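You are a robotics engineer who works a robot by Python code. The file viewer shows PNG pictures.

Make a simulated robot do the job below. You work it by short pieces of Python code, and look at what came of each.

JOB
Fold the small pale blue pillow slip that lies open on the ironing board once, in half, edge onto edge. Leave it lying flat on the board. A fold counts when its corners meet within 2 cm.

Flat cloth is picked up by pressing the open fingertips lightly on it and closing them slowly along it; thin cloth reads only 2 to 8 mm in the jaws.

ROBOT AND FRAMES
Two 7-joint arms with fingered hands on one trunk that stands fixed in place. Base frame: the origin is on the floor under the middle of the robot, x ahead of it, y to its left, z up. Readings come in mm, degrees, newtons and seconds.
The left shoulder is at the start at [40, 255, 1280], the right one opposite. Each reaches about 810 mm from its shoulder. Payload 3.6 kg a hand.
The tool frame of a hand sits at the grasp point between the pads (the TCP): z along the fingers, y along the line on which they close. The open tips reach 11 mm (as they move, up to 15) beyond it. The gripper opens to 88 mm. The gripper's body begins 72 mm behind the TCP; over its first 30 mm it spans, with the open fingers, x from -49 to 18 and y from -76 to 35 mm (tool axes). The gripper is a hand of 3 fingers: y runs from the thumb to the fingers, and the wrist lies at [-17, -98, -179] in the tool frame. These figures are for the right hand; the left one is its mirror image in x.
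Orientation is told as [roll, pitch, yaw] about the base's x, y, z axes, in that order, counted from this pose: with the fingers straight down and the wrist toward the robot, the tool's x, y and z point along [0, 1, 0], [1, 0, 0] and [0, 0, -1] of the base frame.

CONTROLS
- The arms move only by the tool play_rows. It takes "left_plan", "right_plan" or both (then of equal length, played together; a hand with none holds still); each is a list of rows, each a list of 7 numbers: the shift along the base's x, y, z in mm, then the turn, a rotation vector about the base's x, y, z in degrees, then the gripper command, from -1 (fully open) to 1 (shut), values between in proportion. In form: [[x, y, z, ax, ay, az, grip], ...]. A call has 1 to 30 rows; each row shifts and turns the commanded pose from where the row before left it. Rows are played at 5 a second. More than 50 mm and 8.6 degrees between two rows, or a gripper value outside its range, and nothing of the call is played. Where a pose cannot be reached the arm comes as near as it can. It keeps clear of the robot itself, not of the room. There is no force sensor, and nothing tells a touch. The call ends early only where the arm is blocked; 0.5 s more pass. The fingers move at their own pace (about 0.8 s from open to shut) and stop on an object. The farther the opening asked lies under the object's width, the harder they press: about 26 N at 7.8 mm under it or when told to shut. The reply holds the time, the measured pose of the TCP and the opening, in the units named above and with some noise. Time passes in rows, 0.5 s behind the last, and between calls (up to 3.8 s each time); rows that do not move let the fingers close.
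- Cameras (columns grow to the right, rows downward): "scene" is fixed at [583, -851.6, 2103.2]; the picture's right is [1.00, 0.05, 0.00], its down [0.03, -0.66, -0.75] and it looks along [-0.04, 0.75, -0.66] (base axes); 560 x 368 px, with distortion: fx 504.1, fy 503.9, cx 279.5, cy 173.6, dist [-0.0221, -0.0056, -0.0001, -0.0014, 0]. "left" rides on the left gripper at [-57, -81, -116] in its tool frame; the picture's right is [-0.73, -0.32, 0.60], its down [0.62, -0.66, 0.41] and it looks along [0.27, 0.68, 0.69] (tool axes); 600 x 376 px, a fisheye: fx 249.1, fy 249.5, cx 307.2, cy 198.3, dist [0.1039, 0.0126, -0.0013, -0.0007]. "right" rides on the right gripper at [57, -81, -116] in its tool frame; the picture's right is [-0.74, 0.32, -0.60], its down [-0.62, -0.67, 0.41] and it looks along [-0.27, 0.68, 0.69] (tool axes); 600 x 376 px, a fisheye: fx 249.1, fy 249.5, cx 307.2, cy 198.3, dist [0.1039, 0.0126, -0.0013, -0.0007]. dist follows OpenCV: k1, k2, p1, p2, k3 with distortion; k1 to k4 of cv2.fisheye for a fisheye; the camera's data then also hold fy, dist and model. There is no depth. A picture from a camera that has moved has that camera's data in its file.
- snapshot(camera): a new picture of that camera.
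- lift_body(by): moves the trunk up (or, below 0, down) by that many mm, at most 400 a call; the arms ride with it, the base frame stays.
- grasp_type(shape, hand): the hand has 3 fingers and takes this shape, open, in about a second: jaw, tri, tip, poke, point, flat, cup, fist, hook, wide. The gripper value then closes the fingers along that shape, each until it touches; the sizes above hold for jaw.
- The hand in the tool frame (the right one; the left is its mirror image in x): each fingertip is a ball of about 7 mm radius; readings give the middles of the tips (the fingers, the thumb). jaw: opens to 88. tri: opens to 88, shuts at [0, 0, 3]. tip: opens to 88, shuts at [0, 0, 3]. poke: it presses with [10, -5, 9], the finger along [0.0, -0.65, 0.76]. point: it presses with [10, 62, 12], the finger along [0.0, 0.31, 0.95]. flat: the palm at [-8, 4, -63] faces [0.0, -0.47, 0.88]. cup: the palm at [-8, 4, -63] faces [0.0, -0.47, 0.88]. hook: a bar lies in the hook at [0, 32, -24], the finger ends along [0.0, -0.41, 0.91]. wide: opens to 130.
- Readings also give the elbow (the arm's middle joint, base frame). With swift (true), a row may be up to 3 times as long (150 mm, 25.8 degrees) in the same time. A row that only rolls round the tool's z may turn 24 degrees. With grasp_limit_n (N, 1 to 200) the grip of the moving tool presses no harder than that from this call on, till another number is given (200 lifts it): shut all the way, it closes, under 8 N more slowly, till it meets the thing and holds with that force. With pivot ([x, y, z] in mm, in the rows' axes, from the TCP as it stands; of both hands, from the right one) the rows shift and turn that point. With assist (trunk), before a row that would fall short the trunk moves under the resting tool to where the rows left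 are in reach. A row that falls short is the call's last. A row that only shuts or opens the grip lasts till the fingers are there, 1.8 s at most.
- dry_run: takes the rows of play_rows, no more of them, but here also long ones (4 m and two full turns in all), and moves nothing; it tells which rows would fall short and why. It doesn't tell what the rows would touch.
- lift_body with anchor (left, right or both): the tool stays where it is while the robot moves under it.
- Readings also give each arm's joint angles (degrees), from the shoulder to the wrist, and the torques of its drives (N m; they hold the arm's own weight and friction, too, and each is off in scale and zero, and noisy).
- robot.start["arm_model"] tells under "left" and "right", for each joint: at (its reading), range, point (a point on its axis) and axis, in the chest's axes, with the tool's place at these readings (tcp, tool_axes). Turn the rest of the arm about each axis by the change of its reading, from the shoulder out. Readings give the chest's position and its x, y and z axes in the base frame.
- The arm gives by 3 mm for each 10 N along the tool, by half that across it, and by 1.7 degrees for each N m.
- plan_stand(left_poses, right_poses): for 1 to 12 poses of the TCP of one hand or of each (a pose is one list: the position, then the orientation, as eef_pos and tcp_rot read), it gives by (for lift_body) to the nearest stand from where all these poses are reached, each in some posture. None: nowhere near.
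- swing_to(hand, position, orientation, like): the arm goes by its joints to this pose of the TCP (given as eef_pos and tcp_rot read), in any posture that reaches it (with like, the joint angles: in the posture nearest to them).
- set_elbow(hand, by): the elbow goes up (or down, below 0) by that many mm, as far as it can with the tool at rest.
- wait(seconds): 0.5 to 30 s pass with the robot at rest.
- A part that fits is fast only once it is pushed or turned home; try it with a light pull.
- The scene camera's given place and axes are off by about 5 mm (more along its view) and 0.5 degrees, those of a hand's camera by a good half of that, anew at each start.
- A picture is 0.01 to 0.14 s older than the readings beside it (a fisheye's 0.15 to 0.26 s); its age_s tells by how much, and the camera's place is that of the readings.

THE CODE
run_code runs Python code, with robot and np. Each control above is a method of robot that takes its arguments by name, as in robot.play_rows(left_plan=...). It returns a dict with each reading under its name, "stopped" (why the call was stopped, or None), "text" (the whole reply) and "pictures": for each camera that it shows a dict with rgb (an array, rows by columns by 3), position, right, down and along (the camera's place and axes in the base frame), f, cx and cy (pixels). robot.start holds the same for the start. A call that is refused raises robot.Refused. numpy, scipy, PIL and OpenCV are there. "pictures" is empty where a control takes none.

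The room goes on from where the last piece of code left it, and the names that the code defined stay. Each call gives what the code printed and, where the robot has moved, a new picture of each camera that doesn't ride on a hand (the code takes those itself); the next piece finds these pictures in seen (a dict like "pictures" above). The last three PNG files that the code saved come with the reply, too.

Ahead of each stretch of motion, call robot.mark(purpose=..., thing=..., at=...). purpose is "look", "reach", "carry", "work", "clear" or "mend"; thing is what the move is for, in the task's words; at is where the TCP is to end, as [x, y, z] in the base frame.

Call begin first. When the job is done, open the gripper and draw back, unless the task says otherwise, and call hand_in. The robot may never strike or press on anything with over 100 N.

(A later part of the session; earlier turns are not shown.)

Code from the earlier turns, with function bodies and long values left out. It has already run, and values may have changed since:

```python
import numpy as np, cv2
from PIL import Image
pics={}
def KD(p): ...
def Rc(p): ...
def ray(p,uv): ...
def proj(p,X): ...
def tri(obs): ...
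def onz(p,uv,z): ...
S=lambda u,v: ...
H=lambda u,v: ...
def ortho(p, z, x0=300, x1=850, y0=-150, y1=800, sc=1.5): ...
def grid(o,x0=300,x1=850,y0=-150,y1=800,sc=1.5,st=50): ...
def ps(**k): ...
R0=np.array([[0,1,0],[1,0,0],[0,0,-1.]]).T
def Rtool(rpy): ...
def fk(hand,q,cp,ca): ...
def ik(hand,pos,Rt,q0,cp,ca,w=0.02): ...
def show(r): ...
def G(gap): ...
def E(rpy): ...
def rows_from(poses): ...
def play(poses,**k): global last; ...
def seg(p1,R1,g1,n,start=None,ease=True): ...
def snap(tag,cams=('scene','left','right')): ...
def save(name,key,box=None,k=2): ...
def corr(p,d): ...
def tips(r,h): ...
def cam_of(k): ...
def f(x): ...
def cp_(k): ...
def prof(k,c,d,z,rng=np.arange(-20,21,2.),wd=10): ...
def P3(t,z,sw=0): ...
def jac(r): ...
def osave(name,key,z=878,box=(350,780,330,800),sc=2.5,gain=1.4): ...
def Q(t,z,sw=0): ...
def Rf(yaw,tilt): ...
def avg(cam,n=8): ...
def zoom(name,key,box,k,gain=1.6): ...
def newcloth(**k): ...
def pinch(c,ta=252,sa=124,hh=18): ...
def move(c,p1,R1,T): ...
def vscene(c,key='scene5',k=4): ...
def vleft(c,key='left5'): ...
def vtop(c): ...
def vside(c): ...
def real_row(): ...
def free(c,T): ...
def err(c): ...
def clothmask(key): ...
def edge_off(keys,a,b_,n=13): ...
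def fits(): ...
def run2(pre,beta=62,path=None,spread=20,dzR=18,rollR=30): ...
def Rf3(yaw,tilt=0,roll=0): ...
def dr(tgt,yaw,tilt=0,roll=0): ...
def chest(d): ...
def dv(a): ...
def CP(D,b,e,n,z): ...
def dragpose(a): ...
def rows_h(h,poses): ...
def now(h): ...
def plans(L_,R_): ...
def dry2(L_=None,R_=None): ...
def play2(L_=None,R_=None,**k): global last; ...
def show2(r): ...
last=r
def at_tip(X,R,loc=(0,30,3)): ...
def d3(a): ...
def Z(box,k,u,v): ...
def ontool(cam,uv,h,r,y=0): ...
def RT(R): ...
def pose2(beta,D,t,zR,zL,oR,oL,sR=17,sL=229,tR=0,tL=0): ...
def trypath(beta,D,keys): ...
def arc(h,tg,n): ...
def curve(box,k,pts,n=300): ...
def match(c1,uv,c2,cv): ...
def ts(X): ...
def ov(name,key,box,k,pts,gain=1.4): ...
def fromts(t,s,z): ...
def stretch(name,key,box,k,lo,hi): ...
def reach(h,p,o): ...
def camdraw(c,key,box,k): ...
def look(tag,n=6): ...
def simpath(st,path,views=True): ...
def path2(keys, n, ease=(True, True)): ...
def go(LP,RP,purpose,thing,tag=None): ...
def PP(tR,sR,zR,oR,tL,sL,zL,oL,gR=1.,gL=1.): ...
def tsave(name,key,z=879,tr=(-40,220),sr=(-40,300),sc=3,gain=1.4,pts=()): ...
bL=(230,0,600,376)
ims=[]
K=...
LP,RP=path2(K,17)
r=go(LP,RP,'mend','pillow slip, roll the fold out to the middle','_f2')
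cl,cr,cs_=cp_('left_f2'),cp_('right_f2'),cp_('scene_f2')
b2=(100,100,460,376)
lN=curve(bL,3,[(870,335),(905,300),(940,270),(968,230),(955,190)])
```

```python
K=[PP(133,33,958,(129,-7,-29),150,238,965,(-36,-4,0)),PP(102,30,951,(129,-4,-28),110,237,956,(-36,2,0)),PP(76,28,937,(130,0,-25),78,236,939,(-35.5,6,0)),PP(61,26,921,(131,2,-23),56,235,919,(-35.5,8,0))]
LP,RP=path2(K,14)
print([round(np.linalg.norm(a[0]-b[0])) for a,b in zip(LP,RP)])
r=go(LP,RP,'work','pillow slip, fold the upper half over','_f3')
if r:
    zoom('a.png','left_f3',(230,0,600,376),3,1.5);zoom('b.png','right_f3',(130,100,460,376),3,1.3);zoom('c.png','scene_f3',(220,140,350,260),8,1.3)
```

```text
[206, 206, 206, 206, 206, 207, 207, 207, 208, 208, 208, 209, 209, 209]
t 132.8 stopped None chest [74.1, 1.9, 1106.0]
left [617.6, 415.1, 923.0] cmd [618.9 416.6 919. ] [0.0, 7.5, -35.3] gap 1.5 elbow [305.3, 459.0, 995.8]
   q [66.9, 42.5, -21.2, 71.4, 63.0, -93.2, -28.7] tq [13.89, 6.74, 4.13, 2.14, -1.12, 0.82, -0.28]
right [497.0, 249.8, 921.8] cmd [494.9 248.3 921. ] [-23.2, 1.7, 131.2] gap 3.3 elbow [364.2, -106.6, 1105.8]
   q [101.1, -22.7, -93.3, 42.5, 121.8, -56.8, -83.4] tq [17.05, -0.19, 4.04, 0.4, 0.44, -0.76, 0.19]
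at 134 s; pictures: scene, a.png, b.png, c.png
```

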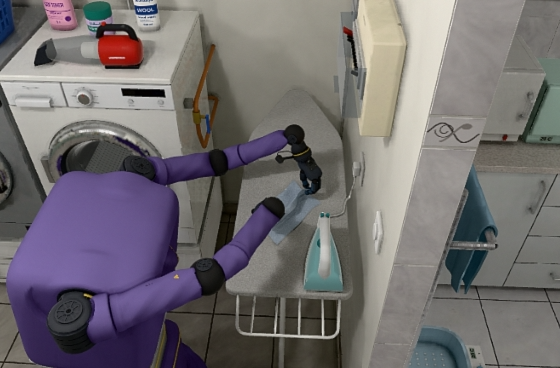

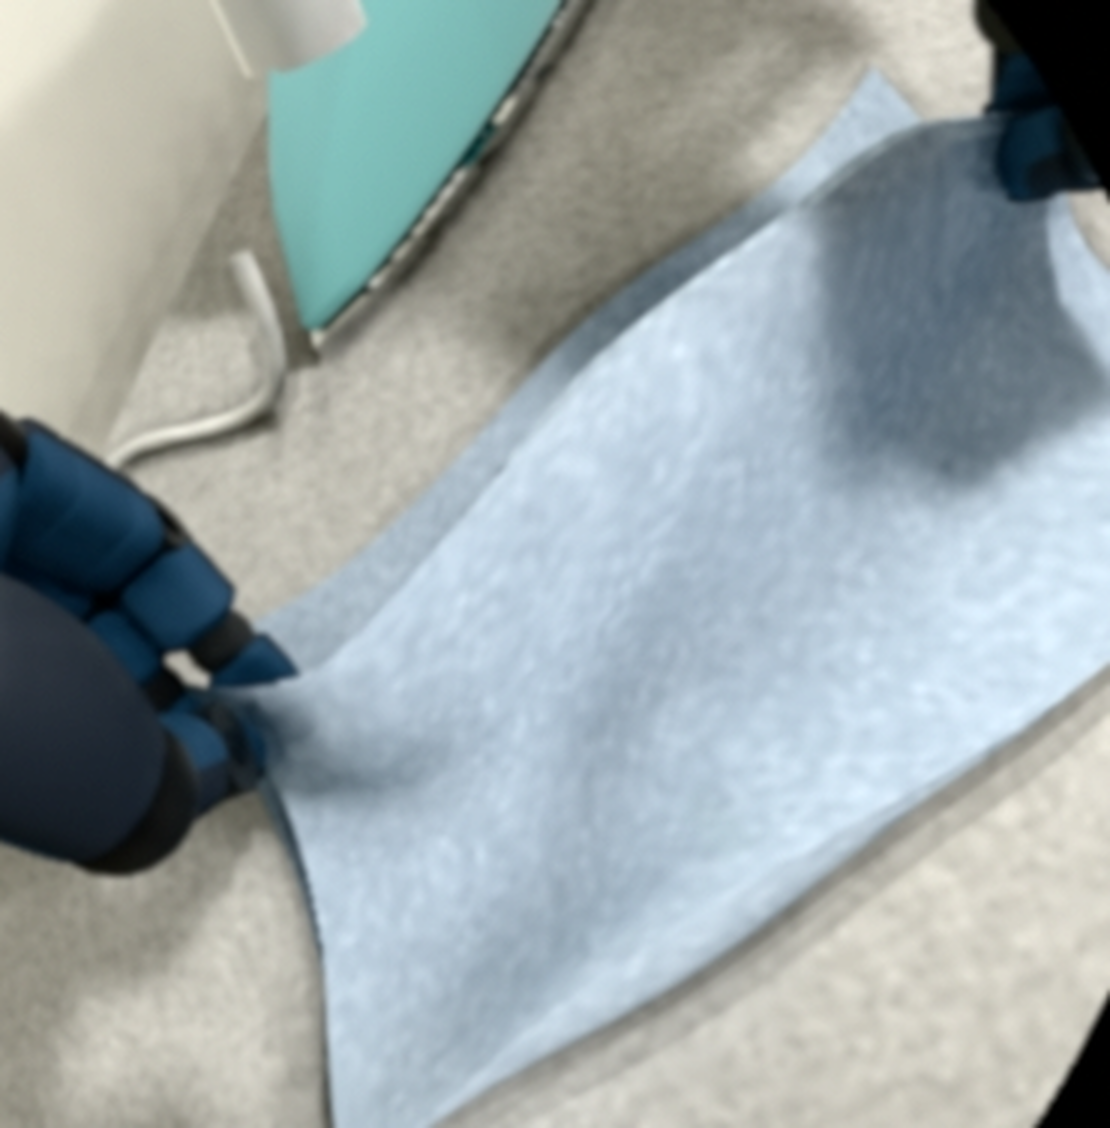

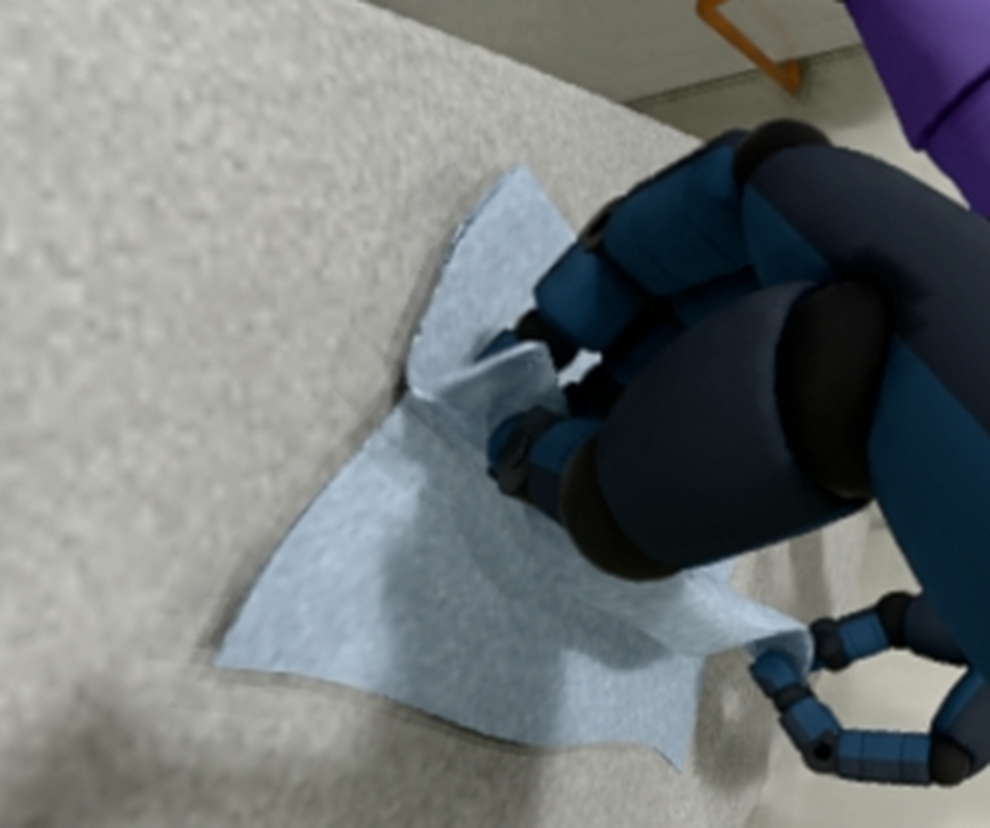

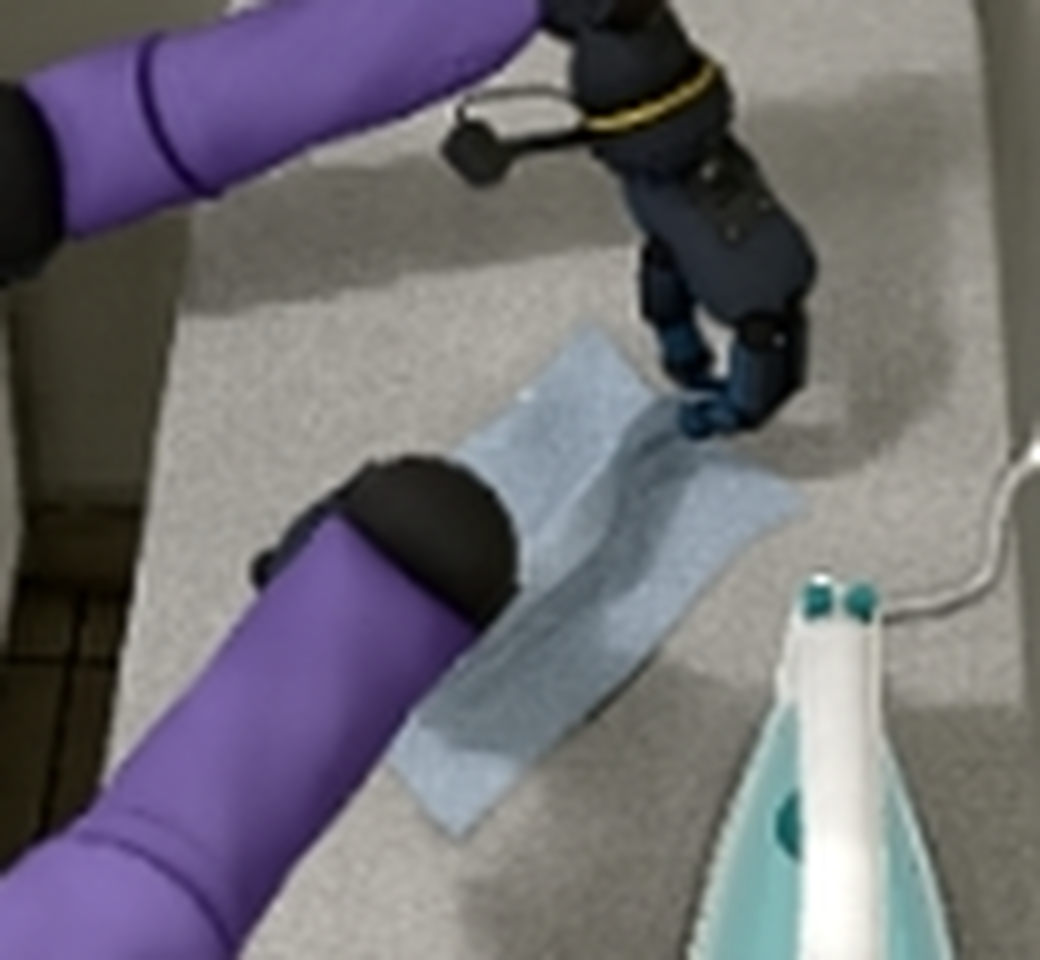

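```python
pics['scene_f3']=avg('scene',40);pics['left_f3']=avg('left',12);pics['right_f3']=avg('right',30)
cl,cr,cs_=cp_('left_f3'),cp_('right_f3'),cp_('scene_f3')
b2=(130,100,460,376);bS=(220,140,350,260)
print('near crease',[ts(onz(cr,Z(b2,3,520,165),z)) for z in (880,885,890,895)])
print('far crease',[ts(onz(cs_,Z(bS,8,590,325),z)) for z in (880,885,890,895)])
print('fold left',[[ts(onz(cl,Z(bL,3,*uv),z)) for z in (883,893)] for uv in [(440,1122),(700,968),(900,820),(1105,665)]])
print('A',ts(onz(cr,Z(b2,3,215,665),885)),ts(onz(cl,Z(bL,3,875,66),885)),'B',ts(onz(cr,Z(b2,3,682,770),879)))
print('tips R',[ts(x) for x in tips(last,'right')],'L',[ts(x) for x in tips(last,'left')],ts(last['right_eef_pos']),ts(last['left_eef_pos']))
stretch('a.png','right_f3',(240,180,420,350),6,40,190)
stretch('b.png','scene_f3',(262,172,330,250),13,60,190)
stretch('c.png','right_f3',(345,285,425,345),13,30,200)
```

```text
near crease [(159, 44, 880), (153, 39, 885), (147, 34, 890), (141, 29, 895)]
far crease [(145, 276, 880), (141, 272, 885), (138, 267, 890), (135, 263, 895)]
fold left [[(138, 248, 883), (137, 244, 893)], [(137, 186, 883), (136, 185, 893)], [(136, 139, 883), (135, 142, 893)], [(140, 90, 883), (139, 95, 893)]]
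A (1, 3, 885) (4, -6, 885) B (2, 251, 879)
tips R [(72, 24, 913), (68, 42, 922), (59, 27, 922)] L [(50, 222, 919), (50, 243, 919), (57, 235, 924)] (60, 28, 922) (56, 233, 923)
at 135 s; pictures: a.png, b.png, c.png
```

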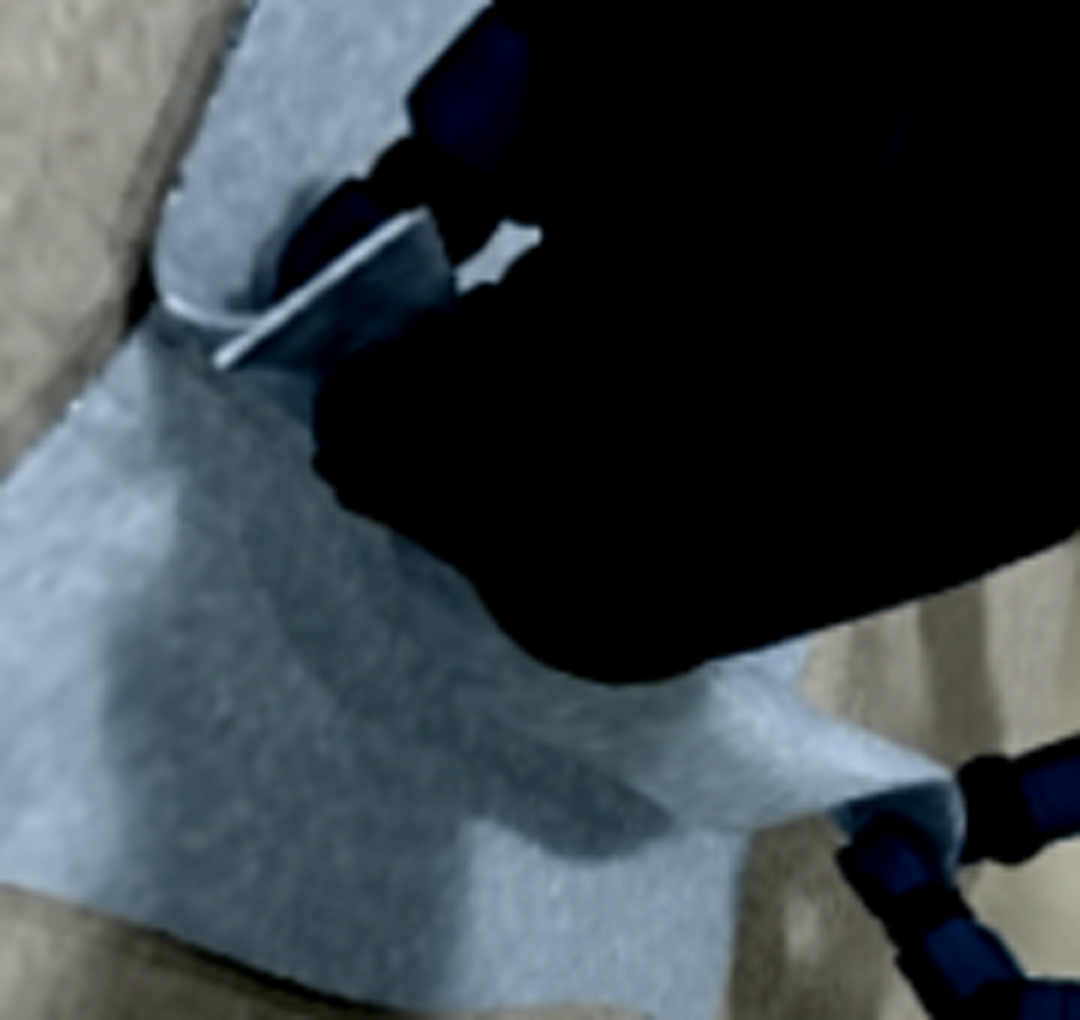

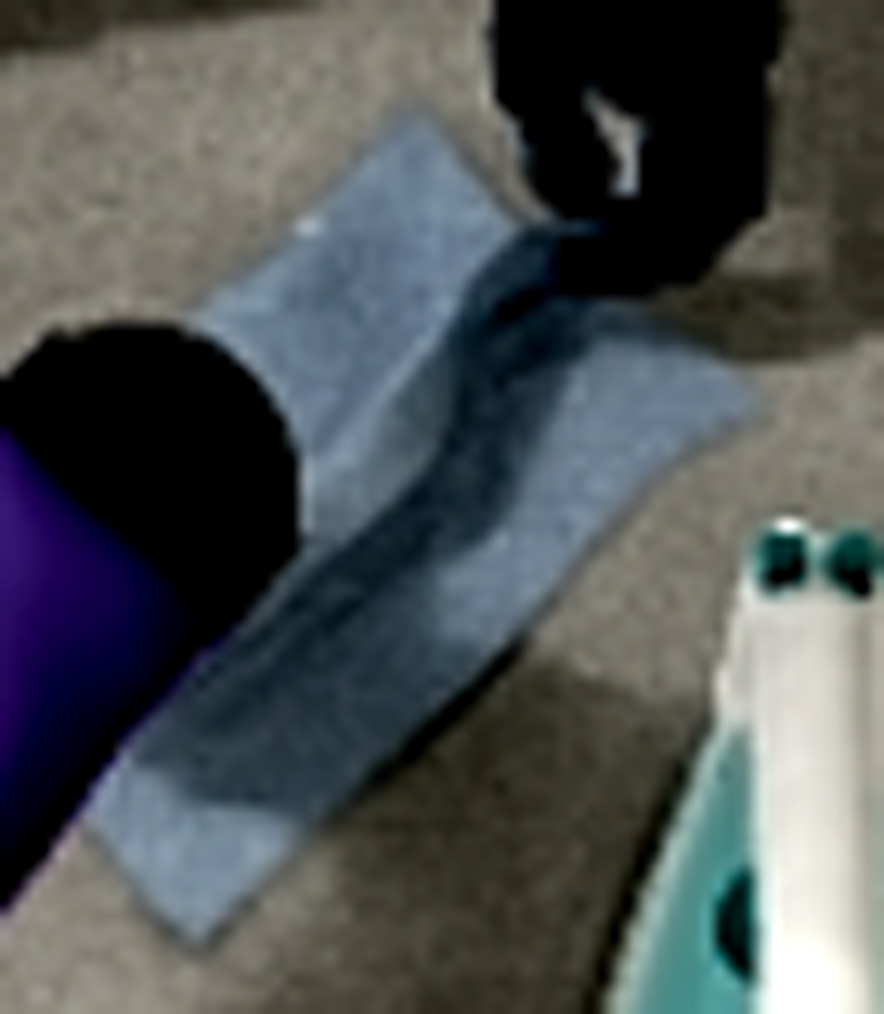

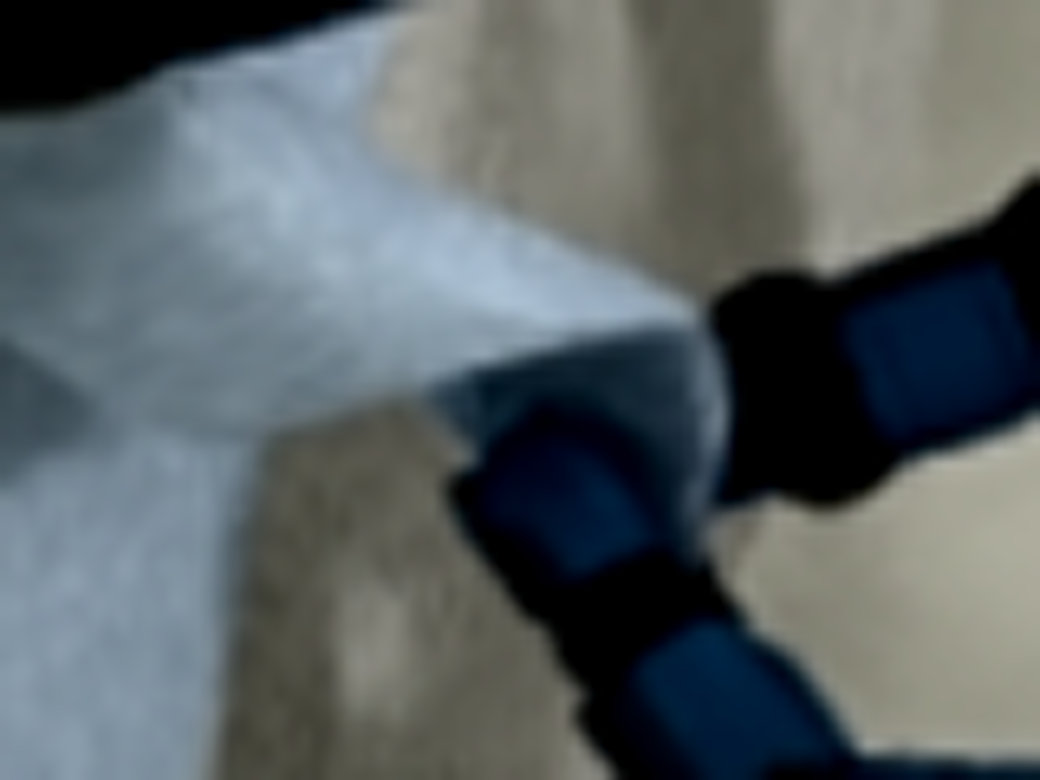

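```python
K=[PP(61,25,911,(130,2.5,-21.5),52,235,906,(-35.5,10,0)),PP(65,24,902,(129,3,-20),54,235,894,(-35.5,12,0))]
LP,RP=path2(K,6)
r=go(LP,RP,'work','pillow slip, set the corners down','_f4')
if r:
    print('tips R',[ts(x) for x in tips(last,'right')],'L',[ts(x) for x in tips(last,'left')],ts(last['right_eef_pos']),ts(last['left_eef_pos']))
    zoom('a.png','left_f4',(230,0,600,376),3,1.5);zoom('b.png','right_f4',(180,130,440,376),4,1.3);zoom('c.png','scene_f4',(245,160,335,255),10,1.3)
```

```text
right hand would fall short: row 5 (row 5: joint 2 at its end (1 is at the shoulder); short by 5.0 mm and 1.0 degrees; the last pose is in reach with the trunk moved by -150.0 mm; with assist the robot looks for a place from which the rows are in reach)
left fingertips at the last pose, as now bent (base frame): [[618.0, 403.0, 893.0], [630.0, 419.0, 893.0], [621.0, 416.0, 899.0]]
right fingertips at the last pose, as now bent (base frame): [[479.0, 252.0, 895.0], [493.0, 264.0, 902.0], [493.0, 248.0, 902.0]]
at 135 s; pictures: scene
```

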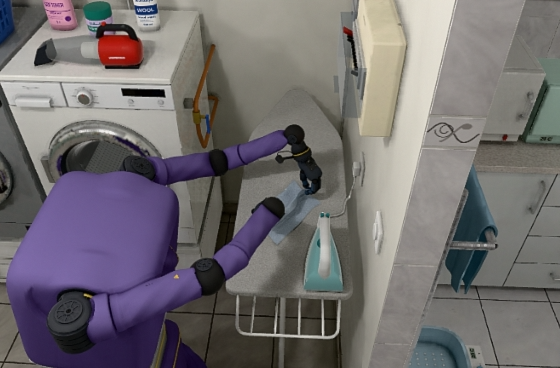

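```python
K=[PP(61,25,911,(130,2,-23),52,235,906,(-35.5,10,0)),PP(65,24,903,(128,2,-23),54,235,894,(-35.5,12,0))]
LP,RP=path2(K,6)
r=go(LP,RP,'work','pillow slip, set the corners down','_f4')
if r:
    print('tips R',[ts(x) for x in tips(last,'right')],'L',[ts(x) for x in tips(last,'left')],ts(last['right_eef_pos']),ts(last['left_eef_pos']))
    zoom('a.png','left_f4',(230,0,600,376),3,1.5);zoom('b.png','right_f4',(180,130,440,376),4,1.3);zoom('c.png','scene_f4',(245,160,335,255),10,1.3)
```

```text
t 136.9 stopped None chest [72.2, 1.2, 1106.6]
left [618.9, 413.3, 897.0] cmd [620.6 415.5 894. ] [-0.1, 11.7, -35.6] gap 1.5 elbow [305.2, 451.5, 988.5]
   q [67.1, 40.8, -23.9, 68.0, 60.8, -93.1, -29.8] tq [13.87, 6.92, 4.16, 2.48, -1.02, 0.66, -0.16]
right [492.7, 250.6, 904.5] cmd [490.5 248.9 903. ] [-23.0, 1.8, 128.3] gap 3.3 elbow [368.1, -110.4, 1100.9]
   q [99.9, -21.7, -95.2, 46.1, 119.5, -52.7, -78.6] tq [15.63, -0.36, 3.82, 0.69, 0.61, -0.75, 0.21]
tips R [(77, 22, 896), (71, 40, 905), (63, 26, 904)] L [(48, 222, 893), (48, 242, 893), (54, 234, 898)] (64, 27, 904) (54, 232, 897)
at 137 s; pictures: scene, a.png, b.png, c.png
```

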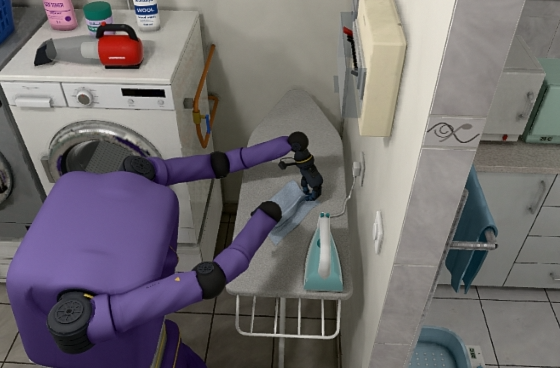

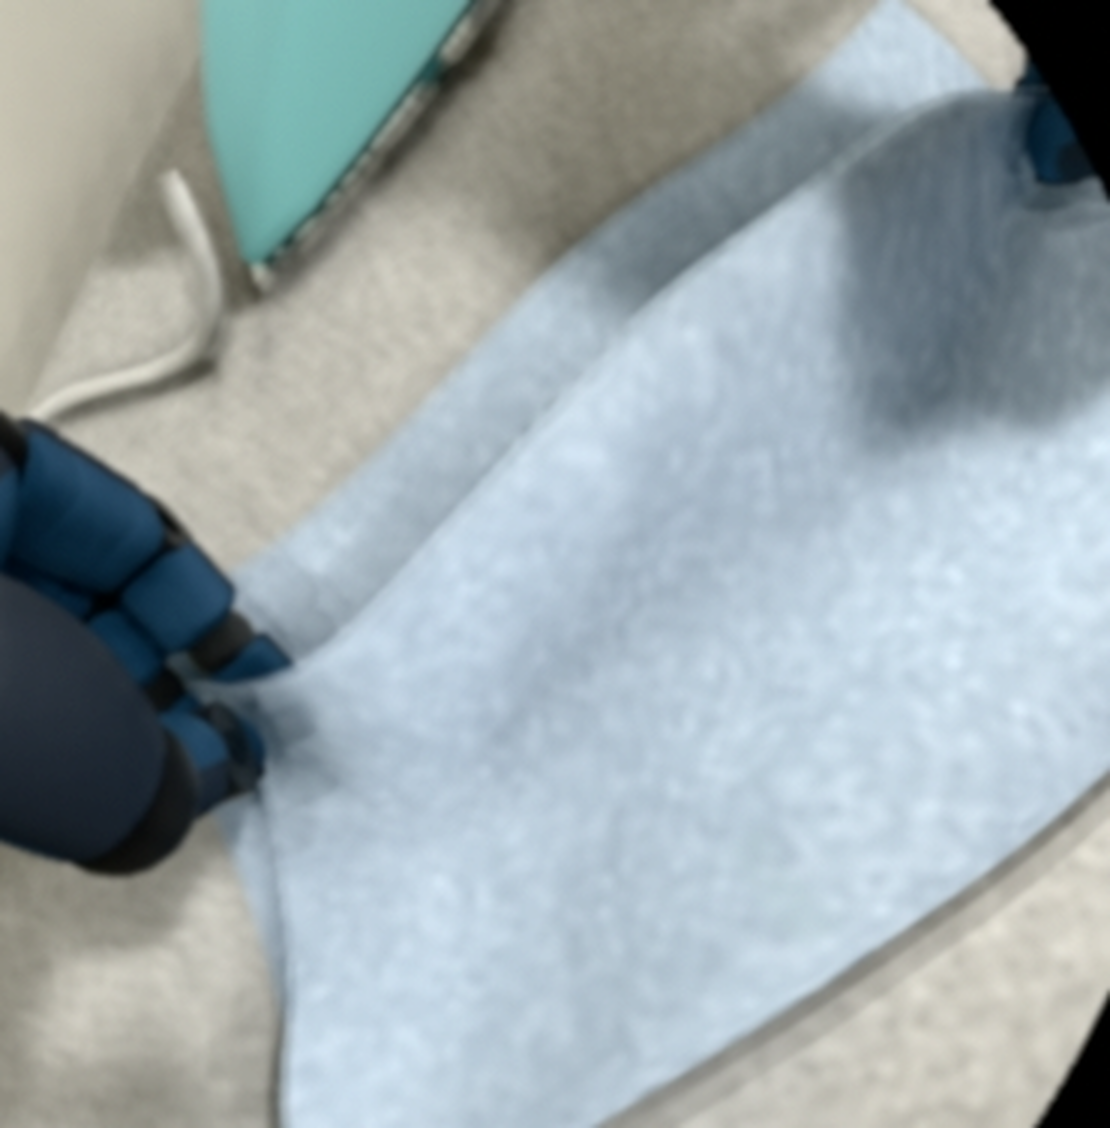

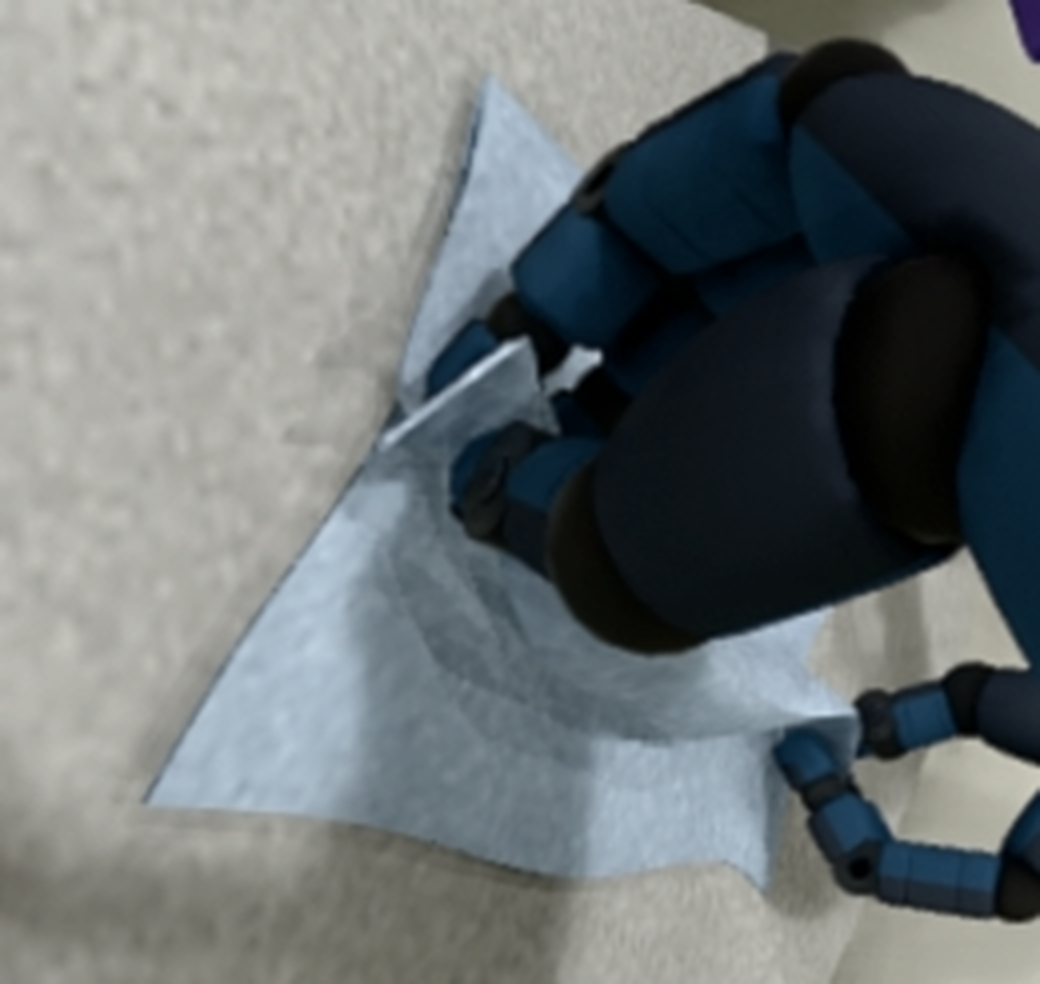

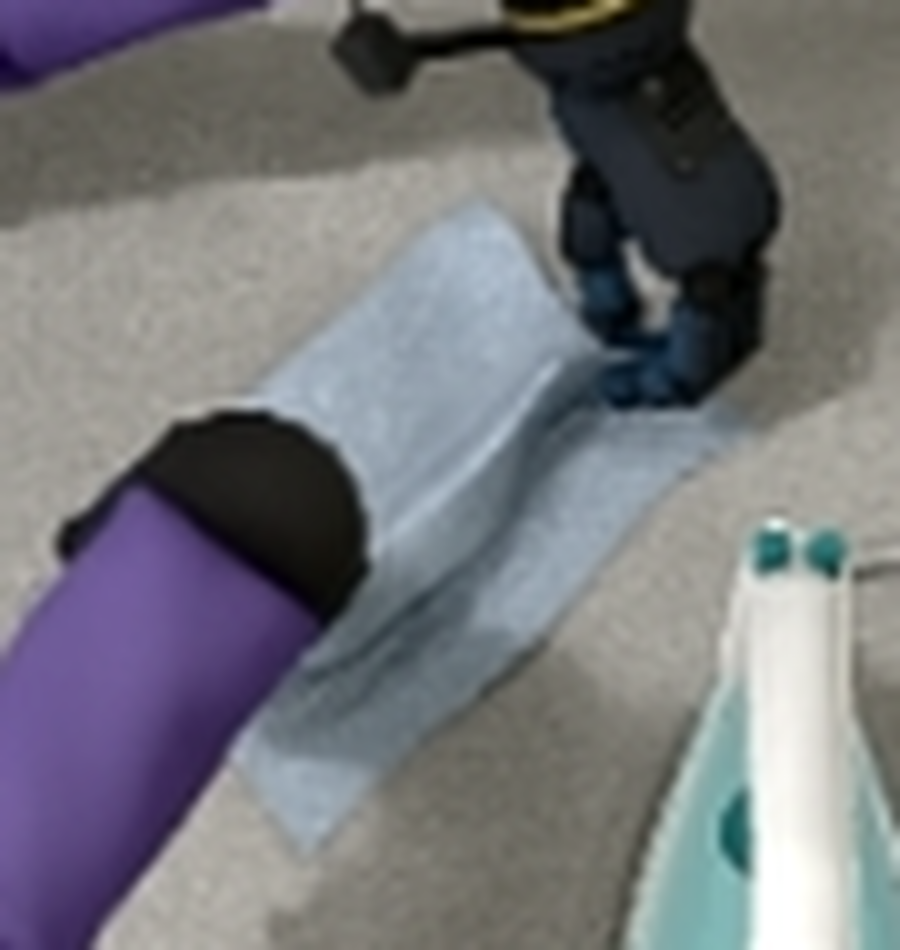

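```python
pics['scene_f4']=avg('scene',40);pics['left_f4']=avg('left',12);pics['right_f4']=avg('right',24)
tsave('a.png','scene_f4',z=883,tr=(-30,190));tsave('b.png','left_f4',z=884,tr=(-30,190))
stretch('c.png','right_f4',(240,200,420,360),6,50,190)
cl,cr,cs_=cp_('left_f4'),cp_('right_f4'),cp_('scene_f4')
b2=(180,130,440,376)
print('near crease',[ts(onz(cr,Z(b2,4,487,75),z)) for z in (880,885,890,895)],'D',[ts(onz(cr,Z(b2,4,385,447),z)) for z in (882,886,890)],'A',ts(onz(cr,Z(b2,4,146,802),881)))
```

```text
near crease [(145, 22, 880), (139, 17, 885), (133, 12, 890), (127, 7, 895)] D [(65, 21, 882), (63, 17, 886), (61, 13, 890)] A (5, -3, 881)
at 137 s; pictures: a.png, b.png, c.png
```

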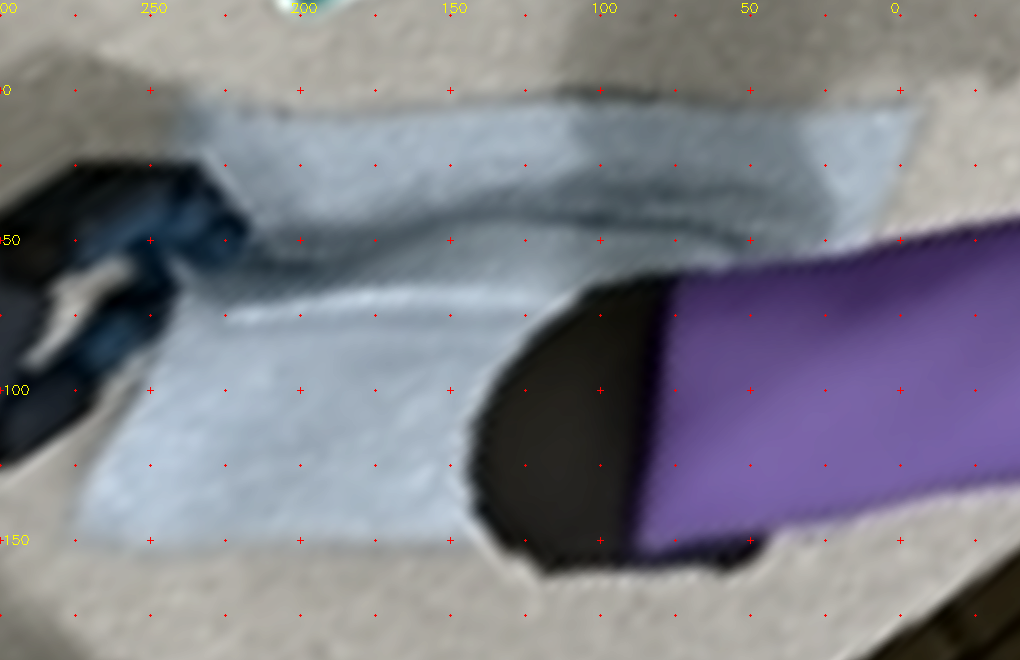

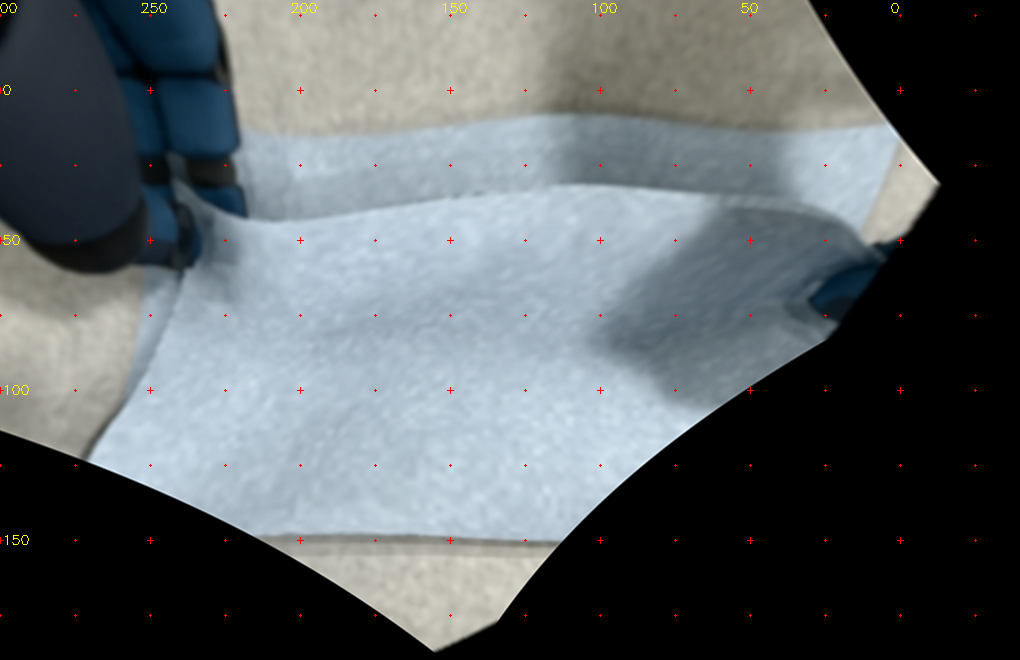

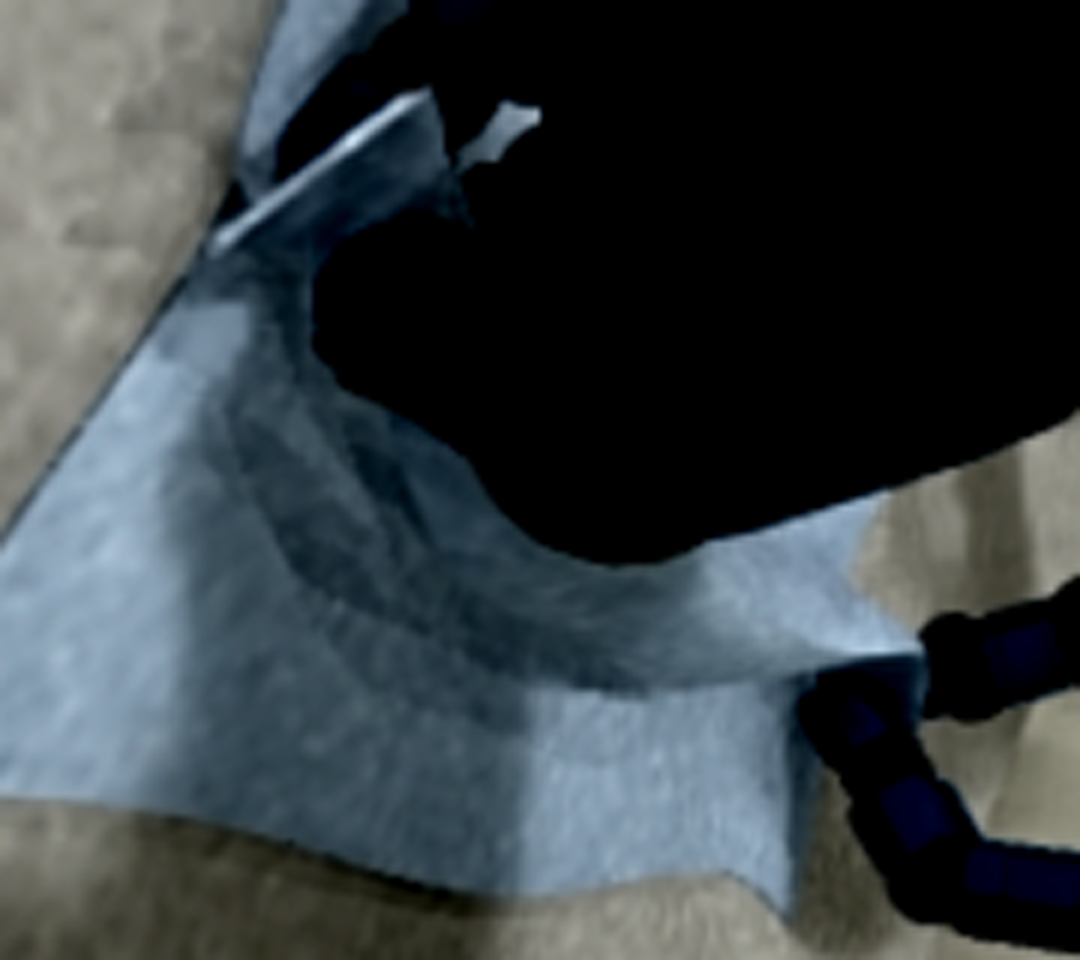

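```python
LP=[]
LP.append((fromts(53,239,895),Rf3(-35.5,12,0),1.))
LP.append((fromts(51,242,896),Rf3(-35.5,12,0),1.))
for i,gp in enumerate([8,16,24,32,40,48]):
    LP.append((fromts(49-gp/2,242,897+0.3*i),Rf3(-35.5,11-1.3*i,0),G(gp)))
for q in LP:
    gp=(1-q[2])*44;M=q[1].as_matrix()@R0
    print(ts(q[0]+M@[0,-7.5-gp/2,2.]+[0,0,3]),ts(q[0]+M@[0,7.5+gp/2,3.]+[0,0,3]))
r=go(LP,None,'clear','far corner of the pillow slip','_g1')
if r:
    print('L',[ts(x) for x in tips(last,'left')],ts(last['left_eef_pos']))
    zoom('a.png','left_g1',(230,0,600,376),3,1.5);zoom('b.png','right_g1',(240,200,440,376),6,1.3);zoom('c.png','scene_g1',(245,160,335,255),10,1.3)
```

```text
(61, 239, 898) (46, 239, 894)
(59, 242, 899) (44, 242, 895)
(57, 242, 900) (34, 242, 895)
(57, 242, 901) (26, 242, 895)
(57, 242, 901) (18, 242, 895)
(57, 242, 902) (10, 242, 895)
(57, 242, 902) (2, 242, 895)
(57, 242, 902) (-6, 242, 896)
t 139.2 stopped None chest [72.1, 1.3, 1106.6]
left [648.1, 404.3, 901.8] cmd [648.3 404.6 898.5] [0.0, 4.2, -35.7] gap 45.8 elbow [312.4, 443.2, 992.2]
   q [67.8, 38.6, -21.6, 64.0, 61.8, -86.9, -33.0] tq [14.51, 4.09, 3.02, 3.08, 0.17, 0.19, 0.09]
right [490.7, 249.2, 903.9] cmd [490.5 248.9 903. ] [-22.9, 1.9, 128.4] gap 2.1 elbow [368.3, -116.6, 1099.4]
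   q [100.0, -21.4, -95.4, 46.7, 119.3, -52.5, -78.2] tq [16.72, -0.82, 4.97, 0.13, 0.41, 0.18, -0.03]
L [(-6, 231, 896), (-6, 251, 896), (56, 242, 901)] (25, 242, 902)
at 140 s; pictures: scene, a.png, b.png, c.png
```

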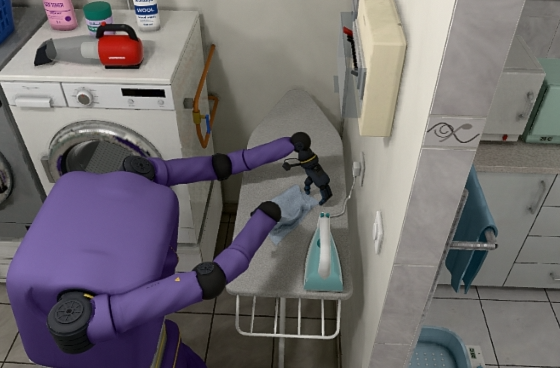

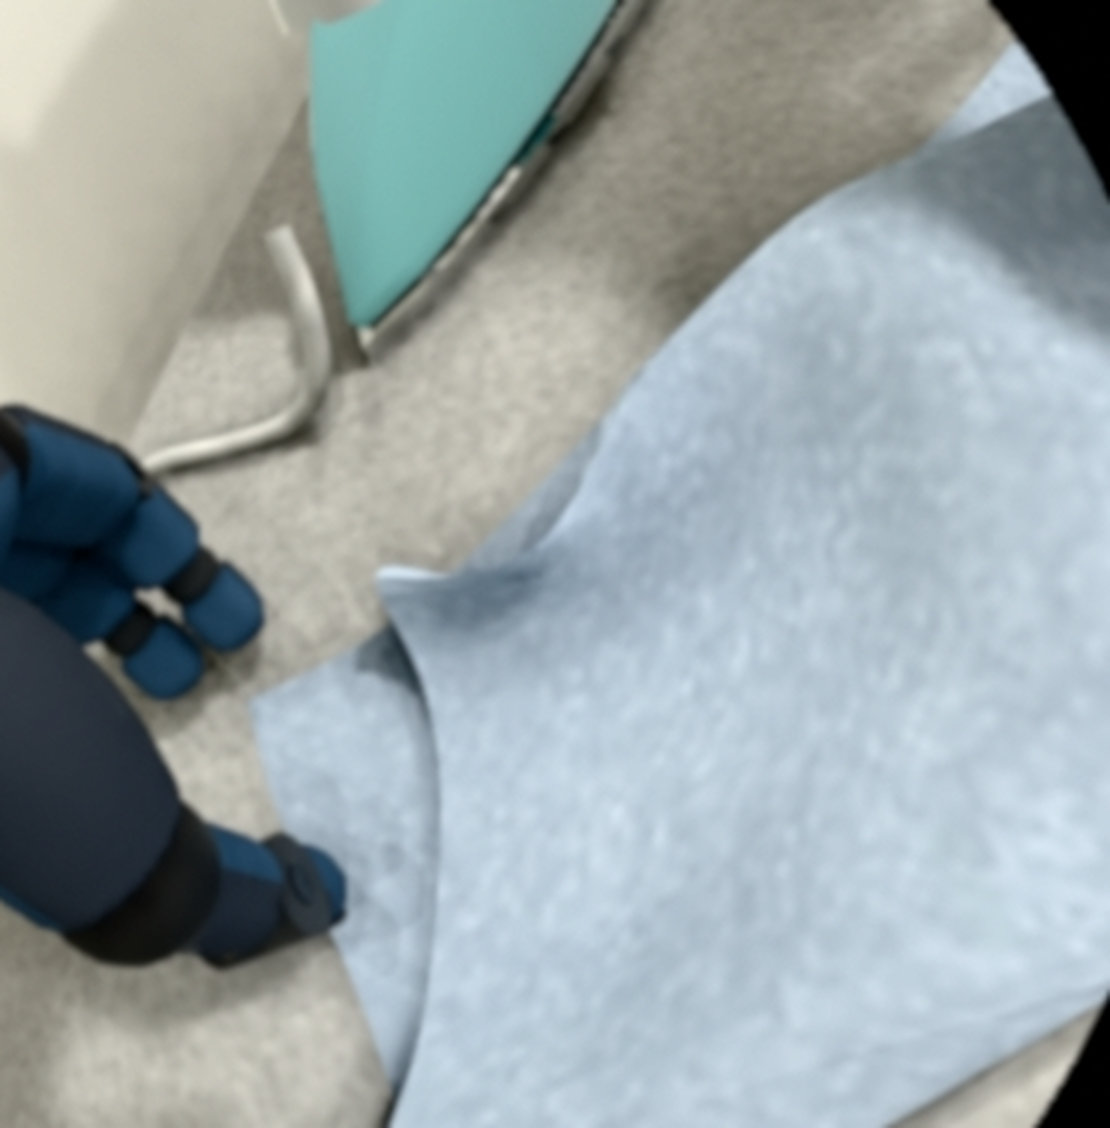

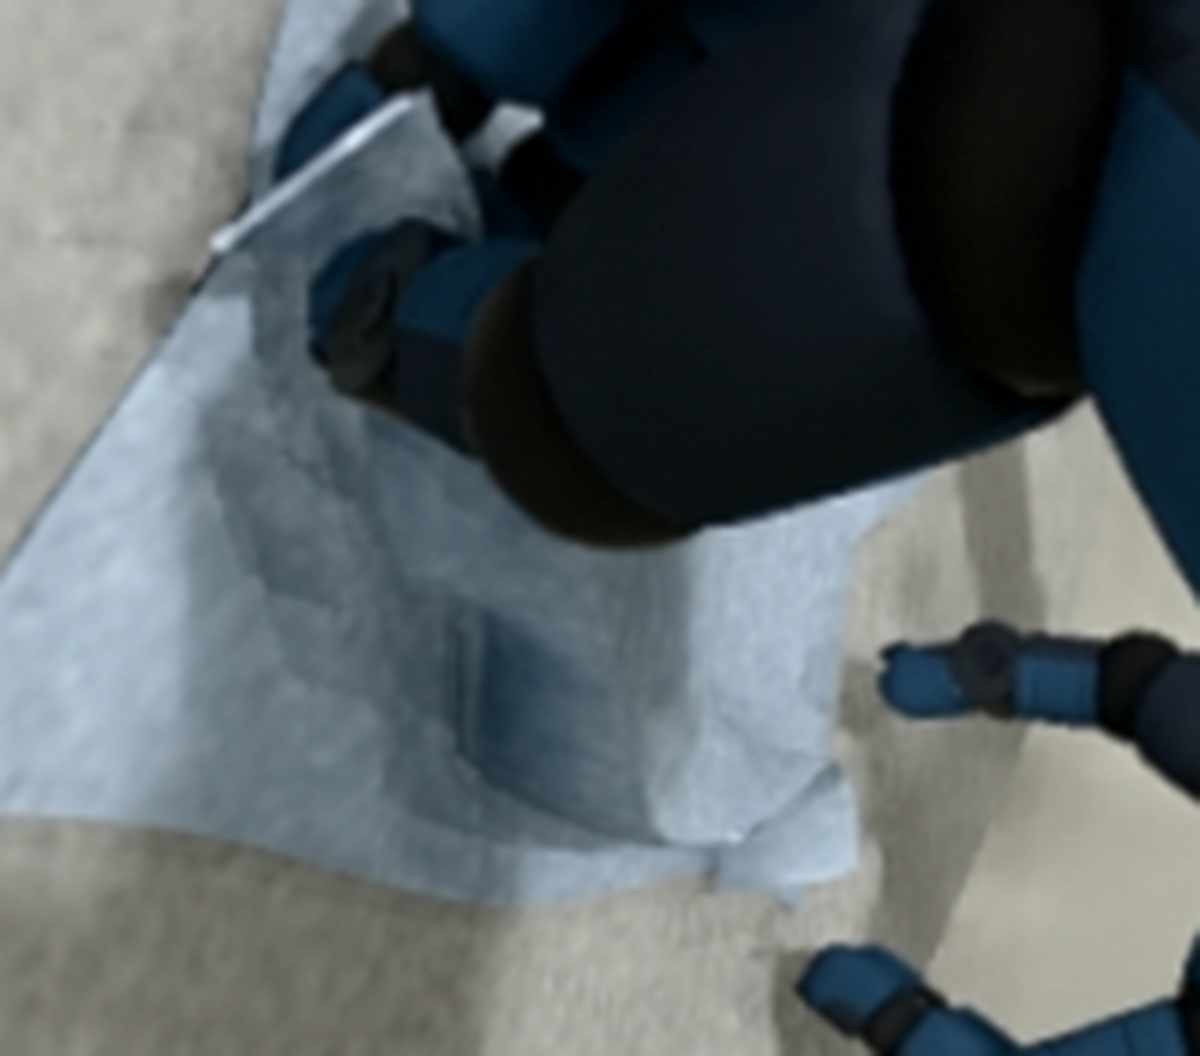

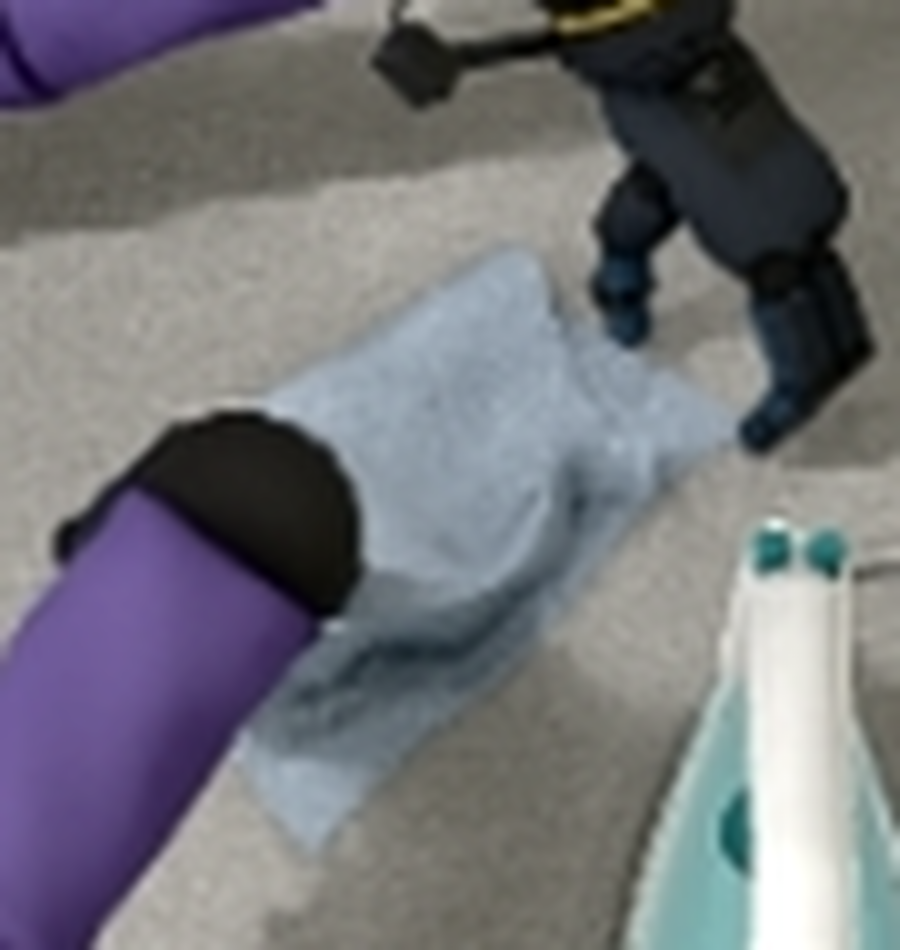

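```python
pics['scene_g1']=avg('scene',40);pics['left_g1']=avg('left',16);pics['right_g1']=avg('right',24)
tsave('a.png','left_g1',z=884,tr=(-30,190),gain=1.5)
stretch('b.png','right_g1',(290,270,410,370),9,60,190)
stretch('c.png','scene_g1',(268,178,328,250),14,70,180)
cl,cr,cs_=cp_('left_g1'),cp_('right_g1'),cp_('scene_g1')
b2=(240,200,440,376)
for uv in [(858,865),(835,762),(790,905),(715,880)]:
    X,e=tri([(cl,Z(bL,3,378,572)),(cr,Z(b2,6,*uv))]);print(uv,ts(X),e)
print('B',ts(onz(cl,Z(bL,3,250,703),879)))
```

```text
(858, 865) (18, 198, 904) [0. 0.]
(835, 762) (29, 195, 904) [9. 9.]
(790, 905) (9, 200, 892) [0.3 0.3]
(715, 880) (8, 200, 880) [4.9 4.9]
B (7, 244, 879)
at 140 s; pictures: a.png, b.png, c.png
```

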